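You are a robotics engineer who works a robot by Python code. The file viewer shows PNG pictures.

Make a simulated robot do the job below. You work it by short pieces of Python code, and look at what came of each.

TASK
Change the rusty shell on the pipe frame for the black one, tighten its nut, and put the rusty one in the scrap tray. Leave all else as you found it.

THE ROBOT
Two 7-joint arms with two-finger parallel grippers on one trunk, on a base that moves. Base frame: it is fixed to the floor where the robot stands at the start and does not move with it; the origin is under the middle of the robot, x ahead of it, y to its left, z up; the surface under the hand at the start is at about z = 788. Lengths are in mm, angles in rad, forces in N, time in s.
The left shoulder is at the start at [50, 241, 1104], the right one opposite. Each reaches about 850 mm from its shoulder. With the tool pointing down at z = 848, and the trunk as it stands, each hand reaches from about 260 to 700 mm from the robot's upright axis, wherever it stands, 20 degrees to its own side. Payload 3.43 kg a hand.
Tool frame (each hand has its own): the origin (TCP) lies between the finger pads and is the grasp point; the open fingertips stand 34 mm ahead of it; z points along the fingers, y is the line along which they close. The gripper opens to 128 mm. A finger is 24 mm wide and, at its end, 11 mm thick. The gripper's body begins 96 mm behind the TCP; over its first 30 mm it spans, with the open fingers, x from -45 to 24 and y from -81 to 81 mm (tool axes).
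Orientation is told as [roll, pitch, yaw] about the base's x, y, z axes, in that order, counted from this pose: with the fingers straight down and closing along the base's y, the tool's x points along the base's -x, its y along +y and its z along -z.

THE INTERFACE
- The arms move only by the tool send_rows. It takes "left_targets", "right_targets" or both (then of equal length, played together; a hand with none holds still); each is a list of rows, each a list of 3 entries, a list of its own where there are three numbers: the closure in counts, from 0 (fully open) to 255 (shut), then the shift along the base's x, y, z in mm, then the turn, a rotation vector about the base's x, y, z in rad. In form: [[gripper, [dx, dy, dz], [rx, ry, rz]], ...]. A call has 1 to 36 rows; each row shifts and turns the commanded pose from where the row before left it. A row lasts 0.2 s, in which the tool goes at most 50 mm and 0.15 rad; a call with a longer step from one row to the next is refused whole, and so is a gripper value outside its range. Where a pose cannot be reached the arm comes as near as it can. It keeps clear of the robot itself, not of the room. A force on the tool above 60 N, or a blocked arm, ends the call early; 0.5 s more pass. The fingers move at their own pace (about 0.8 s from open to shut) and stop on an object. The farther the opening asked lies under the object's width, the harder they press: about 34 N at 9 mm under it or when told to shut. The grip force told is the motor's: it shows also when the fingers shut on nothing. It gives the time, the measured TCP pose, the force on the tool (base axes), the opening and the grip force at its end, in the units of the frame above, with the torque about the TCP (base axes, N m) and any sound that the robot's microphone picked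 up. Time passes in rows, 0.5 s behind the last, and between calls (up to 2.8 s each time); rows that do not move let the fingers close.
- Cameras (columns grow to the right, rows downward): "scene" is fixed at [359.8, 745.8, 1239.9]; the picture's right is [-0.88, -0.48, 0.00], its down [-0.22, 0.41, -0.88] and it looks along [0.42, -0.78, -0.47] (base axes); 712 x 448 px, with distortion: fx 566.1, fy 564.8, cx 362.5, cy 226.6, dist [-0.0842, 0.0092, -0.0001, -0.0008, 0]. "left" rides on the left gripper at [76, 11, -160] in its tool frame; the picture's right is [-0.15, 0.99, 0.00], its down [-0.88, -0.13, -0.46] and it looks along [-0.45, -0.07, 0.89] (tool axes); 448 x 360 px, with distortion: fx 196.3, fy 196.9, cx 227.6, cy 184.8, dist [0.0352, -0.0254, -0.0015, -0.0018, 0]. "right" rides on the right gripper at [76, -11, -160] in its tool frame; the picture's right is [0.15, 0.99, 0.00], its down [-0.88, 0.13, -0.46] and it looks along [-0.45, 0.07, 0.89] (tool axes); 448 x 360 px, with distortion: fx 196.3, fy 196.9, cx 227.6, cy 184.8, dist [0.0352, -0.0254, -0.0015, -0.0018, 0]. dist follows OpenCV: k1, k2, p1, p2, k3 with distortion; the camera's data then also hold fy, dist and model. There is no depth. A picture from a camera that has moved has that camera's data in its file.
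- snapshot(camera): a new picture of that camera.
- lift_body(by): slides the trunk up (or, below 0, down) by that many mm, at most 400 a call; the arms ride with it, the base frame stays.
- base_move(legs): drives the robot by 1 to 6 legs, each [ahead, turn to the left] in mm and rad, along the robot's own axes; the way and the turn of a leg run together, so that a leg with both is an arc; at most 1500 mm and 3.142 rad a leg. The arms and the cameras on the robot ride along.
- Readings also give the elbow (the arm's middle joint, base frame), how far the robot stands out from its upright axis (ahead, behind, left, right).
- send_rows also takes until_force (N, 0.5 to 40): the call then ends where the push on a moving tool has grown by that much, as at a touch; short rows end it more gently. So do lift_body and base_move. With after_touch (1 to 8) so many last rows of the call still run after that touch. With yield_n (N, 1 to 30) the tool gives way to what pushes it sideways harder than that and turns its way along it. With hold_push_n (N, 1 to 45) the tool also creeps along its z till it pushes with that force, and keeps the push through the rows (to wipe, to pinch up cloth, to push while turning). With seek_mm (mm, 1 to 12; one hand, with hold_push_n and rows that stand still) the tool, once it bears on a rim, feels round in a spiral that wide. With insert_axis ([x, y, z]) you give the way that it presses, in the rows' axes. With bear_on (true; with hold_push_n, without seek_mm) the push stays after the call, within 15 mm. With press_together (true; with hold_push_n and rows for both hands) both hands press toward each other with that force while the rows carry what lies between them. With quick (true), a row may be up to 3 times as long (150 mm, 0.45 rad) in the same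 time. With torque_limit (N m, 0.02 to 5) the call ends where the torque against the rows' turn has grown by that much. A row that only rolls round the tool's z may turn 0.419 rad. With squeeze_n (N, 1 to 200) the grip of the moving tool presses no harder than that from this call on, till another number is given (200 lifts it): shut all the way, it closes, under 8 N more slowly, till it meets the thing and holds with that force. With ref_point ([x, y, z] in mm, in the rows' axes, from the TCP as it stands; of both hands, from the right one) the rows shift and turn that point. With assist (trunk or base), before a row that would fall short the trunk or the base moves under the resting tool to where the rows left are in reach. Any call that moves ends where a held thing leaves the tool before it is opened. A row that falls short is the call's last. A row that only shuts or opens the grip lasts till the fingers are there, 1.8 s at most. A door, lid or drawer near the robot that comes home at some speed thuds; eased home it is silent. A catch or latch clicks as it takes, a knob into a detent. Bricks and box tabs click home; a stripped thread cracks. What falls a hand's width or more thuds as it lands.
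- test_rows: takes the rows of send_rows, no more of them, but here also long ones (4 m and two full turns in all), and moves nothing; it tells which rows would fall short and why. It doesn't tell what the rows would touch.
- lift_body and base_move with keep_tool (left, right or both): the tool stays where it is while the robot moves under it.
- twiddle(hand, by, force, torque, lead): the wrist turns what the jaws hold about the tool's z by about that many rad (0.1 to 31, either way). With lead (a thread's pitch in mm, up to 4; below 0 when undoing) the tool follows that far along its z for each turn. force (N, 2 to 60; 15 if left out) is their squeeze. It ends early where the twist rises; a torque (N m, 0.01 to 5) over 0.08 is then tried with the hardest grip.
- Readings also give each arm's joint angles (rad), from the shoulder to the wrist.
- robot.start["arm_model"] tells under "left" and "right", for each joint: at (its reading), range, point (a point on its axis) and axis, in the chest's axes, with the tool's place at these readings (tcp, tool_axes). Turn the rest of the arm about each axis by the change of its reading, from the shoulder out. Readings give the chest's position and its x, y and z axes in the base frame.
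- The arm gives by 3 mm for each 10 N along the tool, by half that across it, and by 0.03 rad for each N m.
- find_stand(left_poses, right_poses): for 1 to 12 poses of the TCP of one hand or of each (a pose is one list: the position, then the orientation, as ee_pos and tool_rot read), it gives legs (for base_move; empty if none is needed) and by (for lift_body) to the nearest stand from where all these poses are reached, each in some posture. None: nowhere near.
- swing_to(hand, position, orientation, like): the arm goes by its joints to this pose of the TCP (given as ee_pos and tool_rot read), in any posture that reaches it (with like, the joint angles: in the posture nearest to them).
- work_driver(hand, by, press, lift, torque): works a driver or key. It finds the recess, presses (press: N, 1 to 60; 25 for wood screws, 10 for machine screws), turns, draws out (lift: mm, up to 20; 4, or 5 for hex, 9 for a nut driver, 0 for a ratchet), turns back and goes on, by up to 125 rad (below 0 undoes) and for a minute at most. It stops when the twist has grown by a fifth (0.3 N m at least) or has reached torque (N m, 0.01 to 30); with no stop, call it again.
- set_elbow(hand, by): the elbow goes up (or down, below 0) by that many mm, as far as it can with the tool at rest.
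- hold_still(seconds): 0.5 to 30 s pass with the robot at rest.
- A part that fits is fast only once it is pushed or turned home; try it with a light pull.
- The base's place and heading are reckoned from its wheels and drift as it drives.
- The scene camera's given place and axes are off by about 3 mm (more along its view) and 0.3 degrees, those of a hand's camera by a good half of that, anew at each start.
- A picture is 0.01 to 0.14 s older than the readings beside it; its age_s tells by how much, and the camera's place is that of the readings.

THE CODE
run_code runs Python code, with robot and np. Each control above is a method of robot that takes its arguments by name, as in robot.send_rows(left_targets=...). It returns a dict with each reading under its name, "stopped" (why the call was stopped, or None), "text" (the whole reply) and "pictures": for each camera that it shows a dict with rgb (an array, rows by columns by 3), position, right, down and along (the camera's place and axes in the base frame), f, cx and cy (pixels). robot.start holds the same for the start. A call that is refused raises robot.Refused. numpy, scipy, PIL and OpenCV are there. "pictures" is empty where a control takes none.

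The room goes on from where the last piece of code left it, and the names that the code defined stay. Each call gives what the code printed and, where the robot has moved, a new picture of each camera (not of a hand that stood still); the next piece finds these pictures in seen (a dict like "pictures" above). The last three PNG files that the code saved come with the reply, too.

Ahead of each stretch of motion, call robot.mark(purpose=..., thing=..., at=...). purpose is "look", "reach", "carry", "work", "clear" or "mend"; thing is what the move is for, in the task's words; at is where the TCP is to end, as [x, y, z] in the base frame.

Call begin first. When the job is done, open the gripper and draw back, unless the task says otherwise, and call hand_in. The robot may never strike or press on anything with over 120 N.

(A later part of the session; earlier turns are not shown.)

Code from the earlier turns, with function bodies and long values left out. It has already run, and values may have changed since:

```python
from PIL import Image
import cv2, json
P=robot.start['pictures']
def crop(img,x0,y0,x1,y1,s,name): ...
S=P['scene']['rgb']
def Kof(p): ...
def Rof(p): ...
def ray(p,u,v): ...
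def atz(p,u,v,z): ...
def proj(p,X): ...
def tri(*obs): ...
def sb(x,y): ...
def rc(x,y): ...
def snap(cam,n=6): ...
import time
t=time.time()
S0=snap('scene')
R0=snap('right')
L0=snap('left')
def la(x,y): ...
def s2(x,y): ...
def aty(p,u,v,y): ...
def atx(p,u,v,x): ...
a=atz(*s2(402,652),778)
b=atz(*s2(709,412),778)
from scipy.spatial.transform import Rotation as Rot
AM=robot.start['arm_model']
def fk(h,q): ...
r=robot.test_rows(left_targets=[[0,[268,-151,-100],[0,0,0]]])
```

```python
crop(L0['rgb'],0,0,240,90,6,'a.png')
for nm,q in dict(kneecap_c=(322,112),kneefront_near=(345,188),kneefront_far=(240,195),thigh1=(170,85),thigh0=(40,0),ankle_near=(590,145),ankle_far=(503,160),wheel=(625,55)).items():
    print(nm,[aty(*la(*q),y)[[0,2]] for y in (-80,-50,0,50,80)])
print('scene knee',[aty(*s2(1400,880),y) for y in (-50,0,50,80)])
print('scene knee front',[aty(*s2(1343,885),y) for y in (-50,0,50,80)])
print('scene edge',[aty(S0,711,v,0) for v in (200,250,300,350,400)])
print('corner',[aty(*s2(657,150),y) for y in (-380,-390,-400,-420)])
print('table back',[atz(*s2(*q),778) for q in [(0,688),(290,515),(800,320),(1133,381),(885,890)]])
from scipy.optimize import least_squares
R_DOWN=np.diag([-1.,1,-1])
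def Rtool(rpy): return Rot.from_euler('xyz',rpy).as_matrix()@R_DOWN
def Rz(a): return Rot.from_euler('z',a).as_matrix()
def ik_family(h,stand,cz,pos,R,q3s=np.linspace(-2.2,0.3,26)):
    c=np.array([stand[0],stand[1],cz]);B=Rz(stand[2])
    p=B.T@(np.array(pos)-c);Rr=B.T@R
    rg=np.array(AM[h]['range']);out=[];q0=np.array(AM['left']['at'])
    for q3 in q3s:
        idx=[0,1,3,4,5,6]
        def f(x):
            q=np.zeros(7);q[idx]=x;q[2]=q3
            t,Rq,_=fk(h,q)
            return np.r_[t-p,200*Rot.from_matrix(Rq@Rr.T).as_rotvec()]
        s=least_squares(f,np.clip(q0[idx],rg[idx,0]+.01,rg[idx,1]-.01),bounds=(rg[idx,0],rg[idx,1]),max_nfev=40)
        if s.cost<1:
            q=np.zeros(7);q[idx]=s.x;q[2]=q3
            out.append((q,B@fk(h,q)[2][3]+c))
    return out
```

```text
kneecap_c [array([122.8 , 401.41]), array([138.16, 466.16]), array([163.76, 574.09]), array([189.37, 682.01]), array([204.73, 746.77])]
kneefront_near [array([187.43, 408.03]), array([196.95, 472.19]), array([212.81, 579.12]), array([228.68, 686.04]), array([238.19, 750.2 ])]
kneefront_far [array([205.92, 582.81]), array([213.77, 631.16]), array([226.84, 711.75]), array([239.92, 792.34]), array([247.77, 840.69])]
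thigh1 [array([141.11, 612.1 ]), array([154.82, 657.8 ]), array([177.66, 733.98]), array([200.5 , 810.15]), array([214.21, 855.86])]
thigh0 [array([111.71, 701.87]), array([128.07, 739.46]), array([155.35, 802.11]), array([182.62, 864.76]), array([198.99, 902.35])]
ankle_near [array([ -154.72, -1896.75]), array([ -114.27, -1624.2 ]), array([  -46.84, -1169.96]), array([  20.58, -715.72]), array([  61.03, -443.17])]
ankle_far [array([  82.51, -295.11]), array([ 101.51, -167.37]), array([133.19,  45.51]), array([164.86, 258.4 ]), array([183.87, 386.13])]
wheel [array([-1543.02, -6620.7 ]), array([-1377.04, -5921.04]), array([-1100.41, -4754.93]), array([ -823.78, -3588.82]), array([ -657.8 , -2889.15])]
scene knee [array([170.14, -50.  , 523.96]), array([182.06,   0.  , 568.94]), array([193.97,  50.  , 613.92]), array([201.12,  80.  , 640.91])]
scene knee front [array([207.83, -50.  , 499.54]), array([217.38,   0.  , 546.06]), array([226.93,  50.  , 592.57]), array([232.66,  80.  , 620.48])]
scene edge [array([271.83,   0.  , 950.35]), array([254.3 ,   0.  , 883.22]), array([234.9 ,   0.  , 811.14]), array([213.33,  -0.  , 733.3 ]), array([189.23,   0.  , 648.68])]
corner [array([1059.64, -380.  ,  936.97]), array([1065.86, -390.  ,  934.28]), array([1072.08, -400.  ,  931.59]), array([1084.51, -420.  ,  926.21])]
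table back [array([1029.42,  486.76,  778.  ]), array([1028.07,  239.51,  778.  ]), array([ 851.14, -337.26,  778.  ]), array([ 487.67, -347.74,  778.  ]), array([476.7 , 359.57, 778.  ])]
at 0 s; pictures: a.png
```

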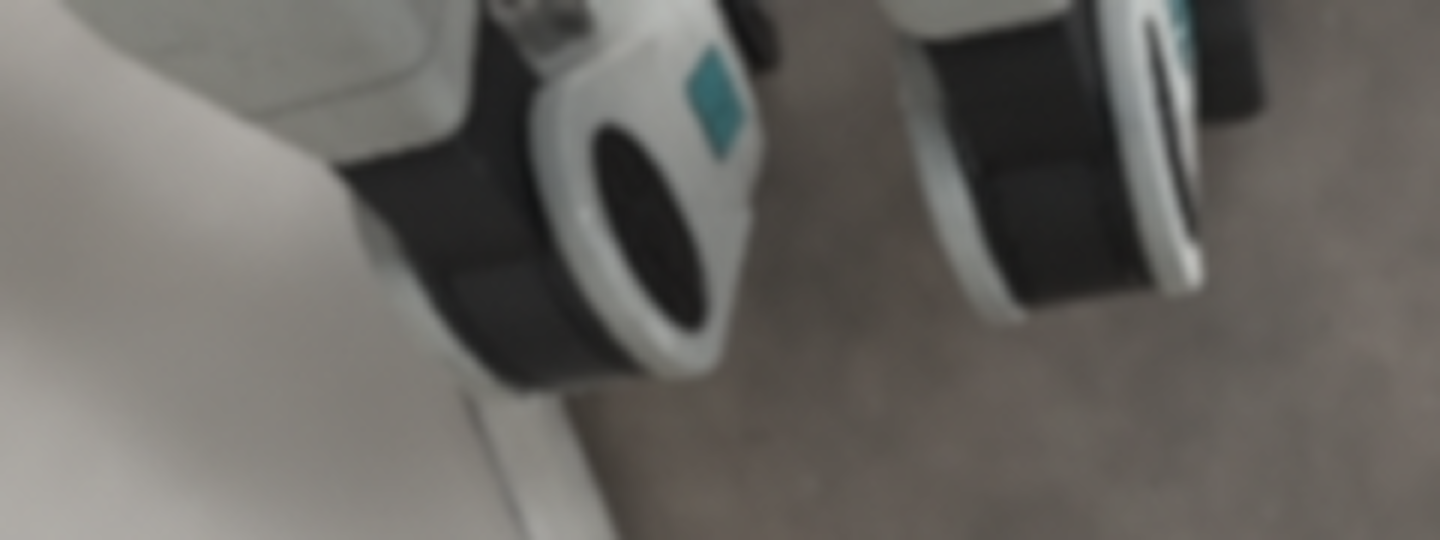

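```python
def cp(p,x0,y0,s): return lambda x,y:(p,x0+(x+.5)/s-.5,y0+(y+.5)/s-.5)
sa=cp(S0,455,185,14); ra=cp(R0,180,100,14); sn=cp(S0,375,225,14)
print('hole',tri(sa(598,318),ra(343,503)))
print('sleeve corner',tri(sa(225,332),ra(456,808)))
print('hook tip',tri(sa(918,462),ra(472,160)))
print('waist corner',tri(sa(690,388),ra(437,410)))
for z in (790,795):
  print(z,[atz(*ra(*q),z) for q in [(258,812),(456,808),(233,410),(437,410),(178,157),(472,160),(343,503)]])
# nut
N=np.array([637.7,89.3,835.2])
for dz in (0,-5,-10,-15,-20): print(dz,(proj(S0,N+[0,0,dz])[0]+.5-[375,225])*14)
d=np.dot(N-S0['position'],S0['along']); print('nut dia',(612-373)/14*d/566)
print('pipe ends',tri(sb(1000,535),rc(936,262)))
for stand in [(250,150,0),(260,200,0),(270,240,0),(270,220,-.15)]:
  for cz in (1103,1210):
    print(stand,cz)
    for nm,h,pos,rpy in [('nut','left',(638,89,860),(0,0,0)),('shell','right',(638,92,842),(0,0,1.57)),('shellup','right',(638,92,900),(0,0,1.57)),('black','right',(585,-178,822),(0,0,.2)),('blackup','right',(585,-178,900),(0,0,.2)),('tray',"right",(895,-205,830),(0,-.3,0)),('trayup',"right",(895,-205,890),(0,-.3,0))]:
        F=ik_family(h,stand,cz,pos,Rtool(rpy),np.linspace(-1.8,0,10))
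        if F: 
            E=np.array([e for q,e in F]); print('  ',nm,len(F),'ymin',E[np.argmin(E[:,1])],'lowest',E[np.argmin(E[:,2])],F[np.argmin(E[:,2])][0])
        else: print('  ',nm,'none')
```

```text
hole (array([ 582.75, -177.88,  791.12]), [1.0, 1.0])
sleeve corner (array([ 626.08, -157.6 ,  787.7 ]), [0.9, 0.9])
hook tip (array([ 536.45, -165.05,  786.97]), [0.7, 0.7])
waist corner (array([ 567.78, -166.32,  789.85]), [1.7, 1.7])
790 [array([ 631.1 , -186.36,  790.  ]), array([ 626.22, -157.43,  790.  ]), array([ 573.64, -193.98,  790.  ]), array([ 569.51, -166.12,  790.  ]), array([ 542.1 , -203.36,  790.  ]), array([ 536.73, -164.81,  790.  ]), array([ 584.08, -177.87,  790.  ])]
795 [array([ 629.26, -185.83,  795.  ]), array([ 624.44, -157.27,  795.  ]), array([ 572.54, -193.35,  795.  ]), array([ 568.46, -165.85,  795.  ]), array([ 541.41, -202.61,  795.  ]), array([ 536.1 , -164.56,  795.  ]), array([ 582.85, -177.44,  795.  ])]
0 [491.54 258.37]
-5 [489.63 300.28]
-10 [487.73 341.95]
-15 [485.83 383.39]
-20 [483.94 424.58]
nut dia 24.629780648662294
pipe ends (array([526.99,  53.53, 813.41]), [0.0, 0.0])
(250, 150, 0) 1103
   nut 4 ymin [591.25 369.13 997.41] lowest [591.25 369.13 997.41] [ 1.2  -0.01 -1.2   1.6   1.19 -1.93  1.47]
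   shell 4 ymin [ 588.86 -204.48 1088.78] lowest [ 573.14 -188.7   991.78] [ 1.16  0.38 -1.2   1.91  1.27 -1.88 -0.16]
   shellup 4 ymin [ 587.11 -204.37 1138.18] lowest [ 588.15 -188.61 1040.06] [ 1.33  0.38 -1.2   1.91  1.44 -1.9  -0.11]
   black 9 ymin [ 376.55 -391.98 1092.45] lowest [ 366.12 -347.84  941.09] [ 0.28  0.99 -0.2   2.24  1.18 -2.    0.53]
   blackup 8 ymin [ 375.3  -392.31 1113.22] lowest [ 392.32 -374.1  1014.19] [ 0.66  1.17 -0.4   2.25  1.5  -1.99  0.67]
   tray 10 ymin [ 538.19 -289.67 1084.57] lowest [ 551.3  -167.66  937.2 ] [ 0.92  0.25  0.    1.11  0.21 -1.74 -0.11]
   trayup 10 ymin [ 537.26 -291.43 1111.76] lowest [ 567.45 -168.25  965.08] [ 1.03  0.25  0.    1.12  0.2  -1.86 -0.11]
(250, 150, 0) 1210
   nut 5 ymin [514.99 342.5  991.21] lowest [514.99 342.5  991.21] [ 0.74 -0.1  -1.    1.53  0.61 -1.98  1.16]
   shell 5 ymin [ 573.43 -199.9  1110.52] lowest [ 504.96 -162.1   987.62] [ 0.71  0.28 -1.    1.82  0.78 -1.92 -0.43]
   shellup 5 ymin [ 584.39 -203.3  1154.93] lowest [ 533.06 -165.28 1018.48] [ 0.85  0.3  -1.    1.88  0.95 -2.01 -0.33]
   black 10 ymin [ 392.61 -383.87 1163.01] lowest [ 314.55 -251.14  944.14] [-0.02  0.54  0.    2.12  0.61 -2.01  0.1 ]
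   blackup 9 ymin [ 379.72 -390.74 1190.98] lowest [ 354.08 -342.1  1035.14] [ 0.19  0.96 -0.2   2.22  1.09 -1.94  0.48]
   tray 10 ymin [ 544.42 -270.01 1141.07] lowest [ 530.49 -162.05 1014.19] [ 0.8   0.23  0.    0.96  0.2  -1.48 -0.13]
   trayup 10 ymin [ 540.23 -283.92 1169.86] lowest [ 540.27 -165.85 1027.83] [ 0.86  0.24  0.    1.07  0.21 -1.63 -0.12]
(260, 200, 0) 1103
   nut 4 ymin [593.57 369.82 998.31] lowest [593.57 369.82 998.31] [ 1.19 -0.17 -1.2   1.46  1.12 -1.93  1.48]
   shell 5 ymin [ 575.42 -201.92 1089.22] lowest [ 551.05 -170.59  955.94] [ 0.98  0.48 -1.    2.04  1.2  -2.01 -0.25]
   shellup 4 ymin [ 573.8  -201.79 1135.99] lowest [ 577.49 -188.79 1046.97] [ 1.34  0.56 -1.2   2.03  1.5  -1.88 -0.14]
   black 10 ymin [ 341.69 -350.09 1098.17] lowest [ 334.35 -328.54  987.72] [ 0.04  1.19  0.    2.21  1.28 -1.83  0.41]
   blackup 10 ymin [ 340.23 -350.25 1106.94] lowest [ 359.29 -333.38 1010.04] [ 0.3   1.23  0.    2.22  1.48 -2.01  0.48]
   tray 10 ymin [ 530.92 -258.79 1085.5 ] lowest [ 552.31 -149.89  941.9 ] [ 0.92  0.36  0.    1.09  0.29 -1.73 -0.17]
   trayup 10 ymin [ 529.75 -260.52 1111.2 ] lowest [ 568.1  -150.72  969.32] [ 1.02  0.36  0.    1.1   0.28 -1.85 -0.17]
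(260, 200, 0) 1210
   nut 5 ymin [515.02 345.01 997.45] lowest [515.02 345.01 997.45] [ 0.73 -0.26 -1.    1.39  0.52 -1.96  1.16]
   shell 5 ymin [ 561.8  -196.49 1115.38] lowest [ 501.84 -164.22  998.96] [ 0.7   0.46 -1.    1.94  0.87 -1.88 -0.44]
   shellup 5 ymin [ 571.44 -200.47 1157.54] lowest [ 529.28 -167.54 1029.92] [ 0.85  0.47 -1.    2.01  1.03 -1.97 -0.33]
   black 10 ymin [ 366.73 -345.04 1179.98] lowest [ 305.39 -276.26 1007.06] [-0.12  0.86  0.    2.08  0.88 -1.78  0.19]
   blackup 10 ymin [ 346.57 -349.44 1200.68] lowest [ 327.14 -318.48 1071.19] [-0.02  1.11  0.    2.19  1.17 -1.81  0.36]
   tray 10 ymin [ 539.88 -239.29 1143.82] lowest [ 533.45 -141.99 1019.23] [ 0.8   0.33  0.    0.94  0.29 -1.46 -0.19]
   trayup 10 ymin [ 533.82 -253.11 1171.8 ] lowest [ 541.94 -147.33 1032.75] [ 0.85  0.35  0.    1.04  0.3  -1.62 -0.17]
(270, 240, 0) 1103
   nut 4 ymin [ 592.44  371.05 1002.47] lowest [ 592.44  371.05 1002.47] [ 1.19 -0.3  -1.2   1.33  1.07 -1.92  1.47]
   shell 5 ymin [ 559.8  -198.13 1089.86] lowest [ 542.49 -171.48  968.95] [ 0.99  0.63 -1.    2.12  1.26 -1.96 -0.28]
   shellup 5 ymin [ 558.36 -197.97 1133.46] lowest [ 563.21 -171.31 1011.49] [ 1.17  0.63 -1.    2.12  1.45 -2.01 -0.2 ]
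   black 8 ymin [ 319.37 -311.74 1102.51] lowest [ 318.69 -311.71 1098.36] [ 1.64  1.64 -1.8   2.16  1.48 -1.44  0.33]
   blackup 8 ymin [ 317.81 -311.74 1102.08] lowest [ 318.4  -311.69 1097.54] [ 1.93  1.64 -1.8   2.17  1.62 -1.7   0.33]
   tray 10 ymin [ 527.32 -231.83 1086.17] lowest [ 553.64 -134.27  947.5 ] [ 0.91  0.44  0.    1.06  0.36 -1.71 -0.21]
   trayup 10 ymin [ 525.94 -233.54 1110.75] lowest [ 568.95 -135.27  974.46] [ 1.02  0.45  0.    1.07  0.34 -1.83 -0.22]
(270, 240, 0) 1210
   nut 5 ymin [ 514.98  348.72 1007.77] lowest [ 514.98  348.72 1007.77] [ 0.73 -0.39 -1.    1.25  0.45 -1.93  1.16]
   shell 6 ymin [ 548.55 -191.84 1121.21] lowest [ 472.76 -137.92  976.66] [ 0.53  0.5  -0.8   2.03  0.78 -1.96 -0.57]
   shellup 5 ymin [ 556.51 -196.41 1160.79] lowest [ 521.65 -169.78 1044.52] [ 0.84  0.63 -1.    2.1   1.1  -1.91 -0.36]
   black 10 ymin [ 350.73 -309.75 1192.86] lowest [ 306.62 -287.22 1089.74] [-0.28  1.18  0.    2.04  1.1  -1.5   0.23]
   blackup 8 ymin [ 325.46 -311.69 1208.07] lowest [ 324.7  -311.67 1205.29] [ 1.53  1.62 -1.8   2.14  1.43 -1.35  0.34]
   tray 10 ymin [ 538.51 -212.34 1145.75] lowest [ 537.03 -124.72 1025.28] [ 0.8   0.41  0.    0.9   0.36 -1.44 -0.25]
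   trayup 10 ymin [ 530.9  -226.19 1173.2 ] lowest [ 544.05 -131.19 1038.59] [ 0.85  0.43  0.    1.01  0.37 -1.6  -0.22]
(270, 220, -0.15) 1103
   nut 4 ymin [636.52 372.68 996.47] lowest [636.52 372.68 996.47] [ 1.19 -0.05 -1.2   1.57  1.17 -1.94  1.63]
   shell 4 ymin [ 544.48 -193.61 1088.75] lowest [ 532.03 -176.38  993.3 ] [ 1.16  0.43 -1.2   1.95  1.28 -1.88 -0.31]
   shellup 4 ymin [ 542.77 -193.24 1137.91] lowest [ 546.86 -178.53 1041.45] [ 1.33  0.43 -1.2   1.95  1.46 -1.9  -0.25]
   black 8 ymin [ 329.5  -332.88 1092.03] lowest [ 325.64 -306.18  975.95] [ 0.46  1.09 -0.4   2.09  1.24 -1.87  0.32]
   blackup 7 ymin [ 328.28 -333.05 1114.1 ] lowest [ 342.38 -322.71 1032.95] [ 0.84  1.2  -0.6   2.1   1.49 -1.93  0.41]
   tray 10 ymin [ 526.11 -218.72 1082.93] lowest [ 547.93 -123.42  972.57] [ 1.06  0.18  0.    0.85  0.18 -1.63 -0.26]
   trayup 10 ymin [ 524.99 -220.97 1111.62] lowest [ 559.11 -125.51 1000.22] [ 1.16  0.19  0.    0.86  0.17 -1.74 -0.26]
(270, 220, -0.15) 1210
   nut 5 ymin [555.29 358.29 991.04] lowest [555.29 358.29 991.04] [ 0.73 -0.15 -1.    1.5   0.58 -1.98  1.31]
   shell 5 ymin [ 530.04 -186.73 1111.01] lowest [ 469.23 -140.44  988.99] [ 0.7   0.33 -1.    1.86  0.81 -1.92 -0.58]
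   shellup 5 ymin [ 540.26 -191.75 1155.13] lowest [ 497.11 -146.92 1019.8 ] [ 0.84  0.34 -1.    1.93  0.97 -2.01 -0.47]
   black 10 ymin [ 352.36 -326.94 1176.84] lowest [ 305.39 -186.75  945.17] [ 0.1   0.53  0.    1.97  0.59 -2.01 -0.13]
   blackup 9 ymin [ 335.62 -332.02 1203.21] lowest [ 322.08 -271.8  1024.19] [ 0.29  0.88 -0.2   2.07  1.03 -1.99  0.2 ]
   tray 10 ymin [ 536.06 -191.08 1136.69] lowest [ 537.41 -117.95 1056.69] [ 0.98  0.17  0.    0.65  0.18 -1.35 -0.29]
   trayup 10 ymin [ 529.06 -211.09 1167.04] lowest [ 540.96 -121.12 1064.75] [ 1.01  0.18  0.    0.79  0.18 -1.52 -0.27]
at 0 s; pictures: none, as the robot has not moved
```

```python
ST=robot.start
def rel(stand,pos,R):
    B=Rz(stand[2]); p=B.T@(np.array(pos,float)-[stand[0],stand[1],0]); return p,B.T@R
def rows_from(p0,R0_,poses,g=0):
    rows=[];p=np.array(p0,float);R=R0_
    for q,Rq in poses:
        rows.append([g,[float(x) for x in (np.array(q)-p)],[float(x) for x in Rot.from_matrix(Rq@R.T).as_rotvec()]]);p=np.array(q,float);R=Rq
    return rows
def tilt(a,az): # lean the fingers by a toward azimuth az
    return Rot.from_rotvec(a*np.array([np.sin(az),-np.cos(az),0])).as_matrix()
for stand in [(270,255,-0.2),(280,250,-0.15),(290,250,-0.25)]:
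    print(stand)
    Lp=[rel(stand,(638,89,910),Rtool((0,0,-0.5))),rel(stand,(638,89,858),Rtool((0,0,-0.5))),rel(stand,(638,89,858),Rtool((0,0,-2))),rel(stand,(638,89,858),Rtool((0,0,0.7))),rel(stand,(638,89,910),Rtool((0,0,0)))]
    Rp=[rel(stand,(690,-170,930),Rtool((0,0,1.0)))]*5
    print(robot.test_rows(left_targets=rows_from(ST['left_ee_pos'],Rtool(ST['left_tool_rot']),Lp),right_targets=rows_from(ST['right_ee_pos'],Rtool(ST['right_tool_rot']),Rp))['text'])
    for tl in (0.2,0.3,0.4):
        Rp=[rel(stand,(690,-170,930),Rtool((0,0,1.0))),rel(stand,(638,92,890),Rtool((0,0,1.57))),rel(stand,(638,92,842),Rtool((0,0,1.57))),rel(stand,(638,92,890),Rtool((0,0,1.57))),rel(stand,(895,-205,890),tilt(tl,0)@Rtool((0,0,1.57))),rel(stand,(895,-205,820),tilt(tl,0)@Rtool((0,0,1.57))),rel(stand,(895,-205,890),tilt(tl,0)@Rtool((0,0,1.57))),rel(stand,(585,-178,870),Rtool((0,0,.14))),rel(stand,(585,-178,820),Rtool((0,0,.14)))]
        Lp=[rel(stand,(638,330,930),Rtool((0,0,-.5)))]*len(Rp)
        print(tl,robot.test_rows(left_targets=rows_from(ST['left_ee_pos'],Rtool(ST['left_tool_rot']),Lp),right_targets=rows_from(ST['right_ee_pos'],Rtool(ST['right_tool_rot']),Rp))['text'])
    for pos,yaw in [((585,-178,822),.14),((690,-170,930),1.0)]:
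        F=ik_family('right',stand,1103,pos,Rtool((0,0,yaw)),np.linspace(-1.8,0,10));E=np.array([e for q,e in F]);print(E[np.argmin(E[:,1])])
```

```text
(270, 255, -0.2)
every row is in reach
0.2 right hand would fall short: row 5, 6, 7 (row 5: the arm is stretched; short by 5.0 mm and 0.0 rad; another posture of the arm reaches the last pose; with assist the robot looks for a place from which the rows are in reach)
0.3 every row is in reach
0.4 every row is in reach
[ 311.79 -299.   1091.84]
[ 407.79 -268.55 1133.13]
(280, 250, -0.15)
every row is in reach
0.2 every row is in reach
0.3 every row is in reach
0.4 every row is in reach
[ 316.51 -305.65 1103.23]
[ 412.92 -281.3  1130.3 ]
(290, 250, -0.25)
every row is in reach
0.2 every row is in reach
0.3 every row is in reach
0.4 every row is in reach
[ 314.1  -304.36 1090.71]
[ 410.2  -275.67 1134.68]
at 0 s; pictures: scene
```

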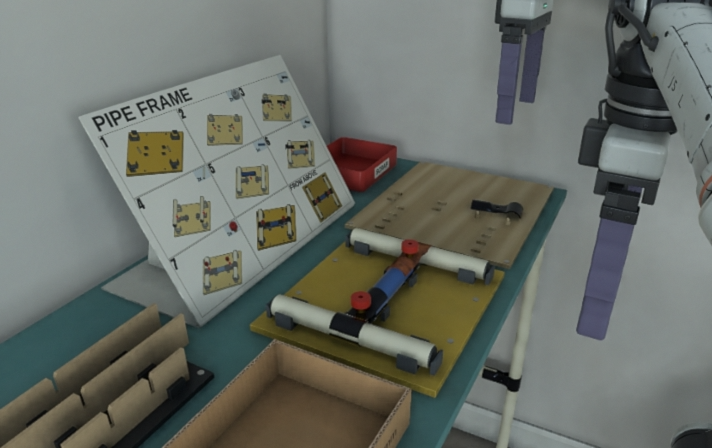

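```python
def sim_legs(legs,s0=(1.3,1.6,0)):
    x,y,th=s0;out=[]
    for L,a in legs:
        for i in range(50):
            x+=L/50*np.cos(th+a/100);y+=L/50*np.sin(th+a/100);th+=a/50;out.append((x,y,th))
    return np.array(out)
goal=np.array([275,268,-0.17])
for l1,l3 in [(0,0),(60,100),(60,160),(100,200),(40,250)]:
    f=lambda v:sim_legs([[l1,v[0]],[v[1],0],[l3,goal[2]-v[0]]])[-1,:2]-goal[:2]
    v=least_squares(f,[.8,200]).x; legs=[[l1,v[0]],[v[1],0],[l3,goal[2]-v[0]]]; T=sim_legs(legs)
    W=lambda p:np.array([Rz(t[2])@np.array(p)+[t[0],t[1],0] for t in T])
    dc=min(np.linalg.norm(W(p)-S0['position'],axis=1).min() for p in [(369,240,1193),(330,325,1155),(294,412,1115),(240,485,1077)])
    print(np.round(legs,3).tolist(),'cam',round(dc),'rear',W((-280,-200,0))[:,1].min().round(),'relbow',W((352,-381,0))[:,1].min().round(),'rtip x',W((577,-210,0))[:,0].max().round(),'lelbow',W((260,550,0))[:,:2].min(0),W((260,550,0))[:,:2].max(0))
```

```text
[[0.0, 0.772], [381.943, 0.0], [0.0, -0.942]] cam 69 rear -337.0 relbow -374.0 rtip x 889.0 lelbow [-196.    555.55] [624.3  876.33]
[[60.0, 0.979], [243.513, 0.0], [100.0, -1.149]] cam 92 rear -320.0 relbow -372.0 rtip x 850.0 lelbow [-259.19  551.34] [624.3  870.26]
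[[60.0, 1.084], [193.32, 0.0], [160.0, -1.254]] cam 100 rear -322.0 relbow -372.0 rtip x 836.0 lelbow [-314.3   518.12] [624.3  867.98]
[[100.0, 1.245], [124.256, 0.0], [200.0, -1.415]] cam 102 rear -314.0 relbow -370.0 rtip x 832.0 lelbow [-360.44  478.58] [624.3  867.29]
[[40.0, 1.234], [135.708, 0.0], [250.0, -1.404]] cam 105 rear -330.0 relbow -371.0 rtip x 823.0 lelbow [-401.15  450.58] [624.3  865.57]
at 0 s; pictures: none, as the robot has not moved
```

```python
robot.mark(purpose="reach",thing="nut on the rusty shell",at=[638,89,860])
r=robot.base_move(legs=[[60.0,0.979],[243.5,0.0],[100.0,-1.149]])
print(r['text']); ST=r
```

```text
t: 7.3
left_ee_pos: [667.7, 452.4, 958.3]
left_tool_rot: [0.0, 0.0, -0.16]
left_force: [-0.3, 0.4, -0.2]
left_wrist_torque: [-0.01, -0.01, 0.0]
left_gripper_width: 128.2
left_gripper_force: 0.1
left_joint angles: [1.379, 0.958, -1.018, 2.124, 1.688, -1.963, 1.159]
left_elbow: [581.6, 715.7, 1079.7]
right_ee_pos: [798.2, 52.2, 1020.2]
right_tool_rot: [0.0, 0.0, -0.163]
right_force: [0.6, -0.1, -0.1]
right_wrist_torque: [0.0, -0.02, 0.01]
right_gripper_width: 128.3
right_gripper_force: 0.2
right_joint angles: [1.634, 0.271, -1.114, 1.058, 1.381, -2.011, 0.757]
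right_elbow: [558.7, -86.1, 1129.4]
trunk travel left (down, up): [-275.0, 126.0]
robot x, y, heading: [265.2, 274.2, -0.171]
stands out: [612.0, 280.0, 554.0, 381.0]
chest position: [262.6, 275.2, 1104.7]
chest axes: [[0.987, -0.1609, 0.0003], [0.1609, 0.987, -0.0004], [-0.0002, 0.0004, 1.0]]
at 7 s; pictures: scene, right, left
```

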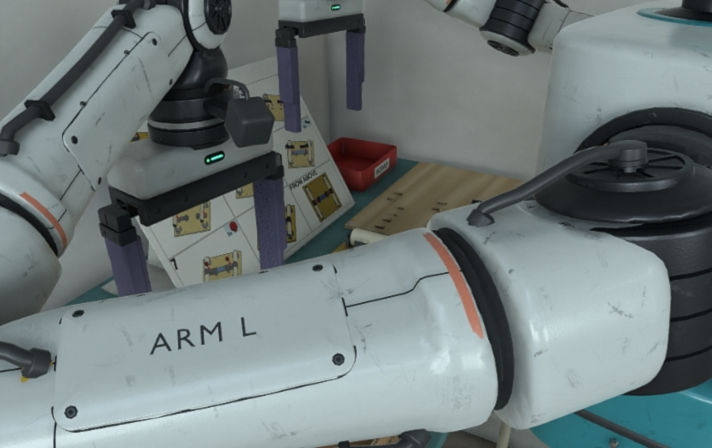

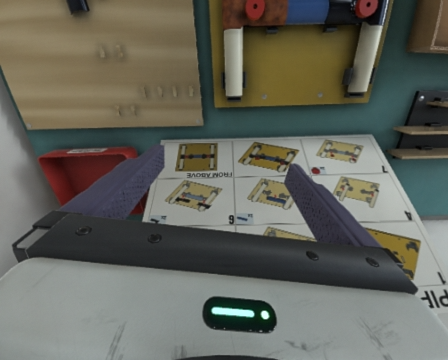

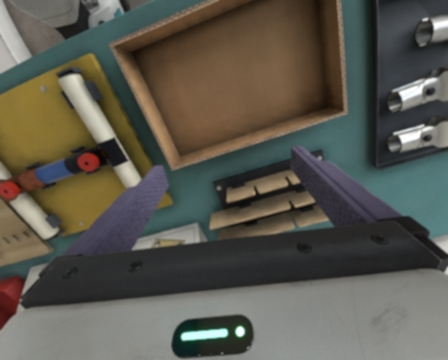

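```python
S1=snap('scene');R1=snap('right');L1=snap('left')
crop(R1['rgb'],200,0,400,115,7,'a.png')
crop(L1['rgb'],0,50,180,260,6,'b.png')
c=R1['rgb'][120:270,20:448]; c=cv2.resize(c,None,fx=4,fy=4,interpolation=cv2.INTER_CUBIC); Image.fromarray(c).save('c.png')
for X in [(637.7,89.3,835.2),(635.9,240.9,835.6)]:
    print((proj(R1,X)[0]+.5-[200,0])*7,(proj(L1,X)[0]+.5-[0,50])*6)
```

```text
[373.09  80.95] [ 69.6  855.43]
[1157.97   62.92] [537.87 693.53]
at 7 s; pictures: a.png, b.png, c.png
```

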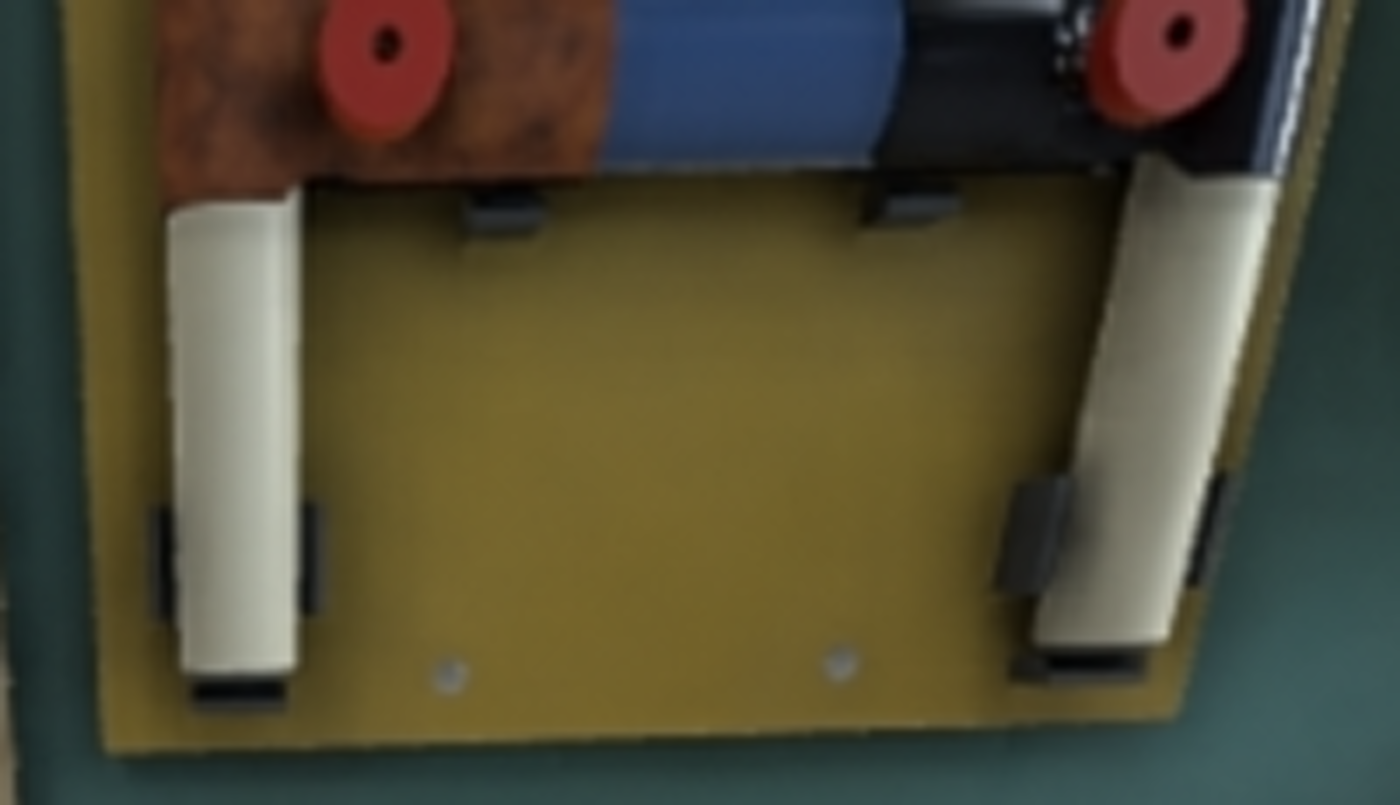

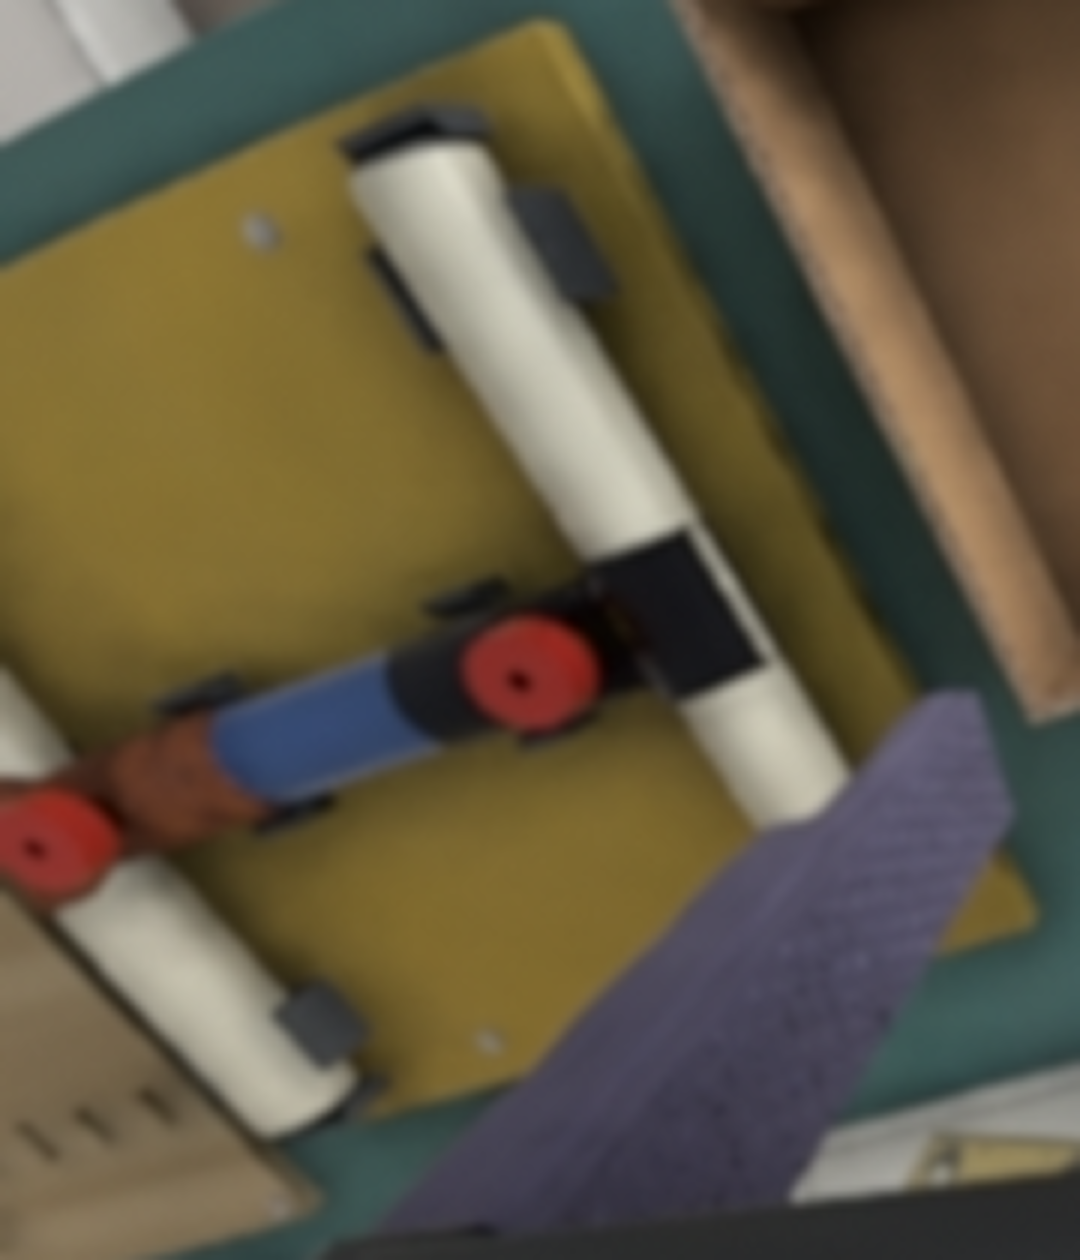

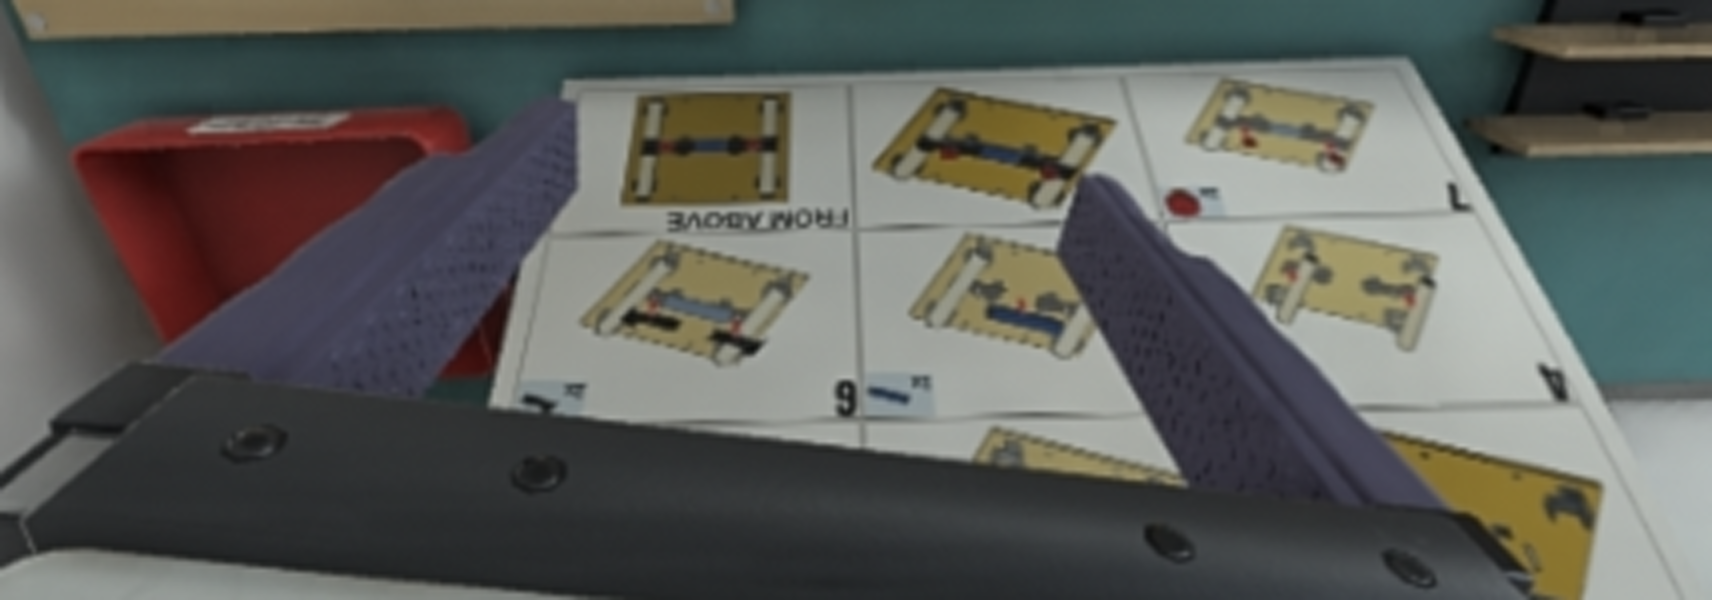

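```python
r1=cp(R1,200,0,7);l1=cp(L1,0,50,6);r1c=cp(R1,20,120,4)
print('nutR',tri(r1(387,45),l1(35,849)),atz(*r1(387,45),835.5),atz(*l1(35,849),835.5))
print('nutL',tri(r1(1179,33),l1(519,680)),atz(*r1(1179,33),835.5),atz(*l1(519,680),835.5))
print('screw',tri(r1(841,664),l1(487,1041)))
print('corner',tri(r1(1178,716),l1(1036,915)))
print('board screw',tri(r1c(715,4),l1(279,1205)))
print('screw2',atz(*l1(260,230),790))
print('plate edge',atz(*r1(105,755),789),atz(*r1(1178,716),789))
print('shell',[atz(*r1(*q),815) for q in [(165,208),(288,200),(305,182),(590,178)]], atz(*r1(615,60),826))
print('white pipe',[atz(*r1(*q),810) for q in [(172,300),(302,300),(181,660),(298,660)]])
print('cradle',[atz(*r1(*q),805) for q in [(465,205),(545,205),(465,220)]])
print('tray rim',[atz(*r1c(*q),823) for q in [(74,152),(430,135),(168,345),(480,375)]])
print('tray bottom',[atz(*r1c(*q),778) for q in [(135,120),(460,108)]])
print('sign',[atz(*r1c(*q),780) for q in [(565,80),(1410,58)]])
print('black end',atz(R1,78,12,792),atz(R1,68,11,789),atz(R1,90,9,789))
```

```text
nutR (array([633.24,  90.88, 841.76]), [0.9, 0.9]) [632.54  91.79 835.5 ] [633.28  81.65 835.5 ]
nutL (array([631.63, 241.87, 839.21]), [0.6, 0.6]) [631.22 244.06 835.5 ] [631.58 238.56 835.5 ]
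screw (array([727.88, 185.97, 857.67]), [12.3, 12.3])
corner (array([757.41, 309.1 , 789.39]), [0.2, 0.2])
board screw (array([783.64,  -1.86, 796.75]), [0.6, 0.6])
screw2 [517.08 211.4  790.  ]
plate edge [761.45  28.87 789.  ] [757.61 309.45 789.  ]
shell [array([652.79,  48.48, 815.  ]), array([651.84,  74.34, 815.  ]), array([648.91,  77.86, 815.  ]), array([649.15, 137.41, 815.  ])] [632.91 137.83 826.  ]
white pipe [array([667.76,  49.47, 810.  ]), array([668.19,  77.89, 810.  ]), array([738.31,  49.72, 810.  ]), array([738.77,  78.16, 810.  ])]
cradle [array([651.36, 113.18, 805.  ]), array([651.63, 130.49, 805.  ]), array([653.94, 113.36, 805.  ])]
tray rim [array([ 842.  , -304.36,  823.  ]), array([ 835.97, -136.09,  823.  ]), array([ 949.42, -302.79,  823.  ]), array([ 971.68, -142.98,  823.  ])]
tray bottom [array([ 840.35, -309.74,  778.  ]), array([ 836.09, -140.97,  778.  ])]
sign [array([821.7 , -83.76, 780.  ]), array([818.5 , 342.31, 780.  ])]
black end [ 622.54 -172.04  792.  ] [ 619.73 -189.15  789.  ] [ 618.9  -153.96  789.  ]
at 7 s; pictures: none, as the robot has not moved
```

```python
from scipy.spatial.transform import Slerp
from scipy.interpolate import PchipInterpolator
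def G(w): return int(np.clip(round(255*(1-w/128.)),0,255))
def pose(h): return np.array(ST[h+'_ee_pos'],float),Rtool(ST[h+'_tool_rot'])
def path(h,wps,g,n=None,v=42,w=0.13,g0=None,start=None):
    p0,Ra=pose(h) if start is None else start
    Ps=[p0]+[np.array(a,float) for a,b in wps];Rs=[Ra]
    for a,b in wps: Rs.append(Rs[-1] if b is None else b)
    d=[max(np.linalg.norm(Ps[i+1]-Ps[i])/v,np.linalg.norm(Rot.from_matrix(Rs[i+1]@Rs[i].T).as_rotvec())/w,1e-3) for i in range(len(wps))]
    s=np.r_[0,np.cumsum(d)]
    f=PchipInterpolator(s,np.array(Ps));sl=Slerp(s,Rot.from_matrix(Rs))
    m=n or int(np.ceil(s[-1]+1.2))
    while True:
        wt=np.ones(m)
        if m>=3: wt[0]=.5;wt[-1]=.4
        if m>=7: wt[1]=.85;wt[-2]=.75
        u=np.minimum(np.cumsum(wt)/wt.sum()*s[-1],s[-1])
        rows=rows_from(p0,Ra,[(f(x),sl(x).as_matrix()) for x in u],g)
        if n or all(np.linalg.norm(r_[1])<49.5 and np.linalg.norm(r_[2])<.148 for r_ in rows): break
        m+=1
    if g0 is not None:
        for i,r_ in enumerate(rows): r_[0]=g0 if i<len(rows)//3 else g
    return rows
def show(r,hs=('left','right')):
    keys=['t']+[h+k for h in hs for k in ('_ee_pos','_tool_rot','_force','_wrist_torque','_gripper_width','_gripper_force','_elbow','_joint angles')]
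    std=set(robot.start.keys())
    for k in keys: print(k,r.get(k))
    for k in r:
        if k not in std: print('*',k,r[k])
    print('stopped',r['stopped'],'| stands',r.get('stands out'),'chest',r.get('chest position'))
def go(**kw):
    global ST
    r=robot.send_rows(**kw);ST=r
    show(r,[h for h in('left','right') if h+'_targets' in kw]);return r
RL=Rtool((0,0,-np.pi/2))
Lr=path('left',[((633,90,900),RL)],G(46),n=13)
Rr=path('right',[((650,-140,915),Rtool((0,0,0.2)))],G(48),n=13)
t=robot.test_rows(left_targets=Lr,right_targets=Rr)['text'];print(t)
if t.startswith('every'):
    robot.mark(purpose="reach",thing="nut on the rusty shell",at=[633,90,862])
    go(left_targets=Lr,right_targets=Rr)
```

```text
every row is in reach
t 10.4
left_ee_pos [633.3, 89.9, 900.5]
left_tool_rot [-0.003, 0.001, -1.569]
left_force [0.9, -0.5, -0.3]
left_wrist_torque [0.02, -0.02, -0.02]
left_gripper_width 45.9
left_gripper_force 0.1
left_elbow [641.5, 387.7, 1105.3]
left_joint angles [1.56, -0.157, -1.459, 1.34, 1.538, -1.677, 0.089]
right_ee_pos [651.9, -140.1, 915.6]
right_tool_rot [-0.002, 0.0, 0.203]
right_force [-0.1, 0.8, -0.7]
right_wrist_torque [0.01, 0.01, 0.01]
right_gripper_width 48.5
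right_gripper_force 0.0
right_elbow [381.1, -263.6, 1108.6]
right_joint angles [1.574, 1.127, -1.429, 1.782, 1.602, -1.71, 0.293]
* left joints allow a turn about the tool's z of [2.967, -2.967]
* right joints allow a turn about the tool's z of [2.618, -3.142]
stopped None | stands [496.0, 280.0, 299.0, 577.0] chest [263.6, 274.7, 1106.1]
at 10 s; pictures: scene, right, left
```

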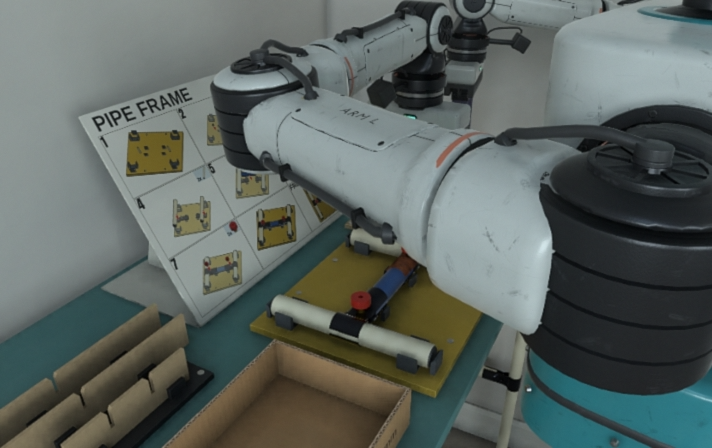

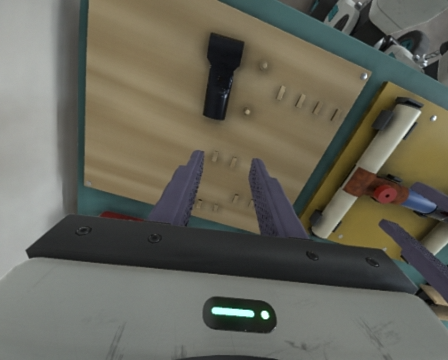

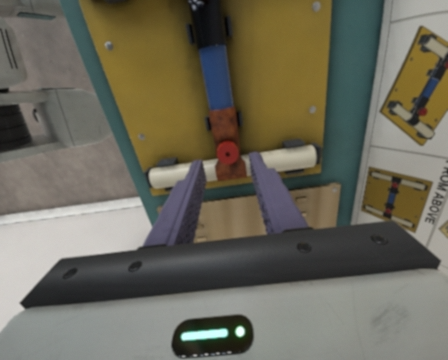

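```python
R2=snap('right');L2=snap('left')
crop(R2['rgb'],328,150,448,260,10,'a.png')
crop(L2['rgb'],178,95,278,195,11,'b.png')
crop(R2['rgb'],180,20,290,180,8,'c.png')
```

```text
at 10 s; pictures: a.png, b.png, c.png
```

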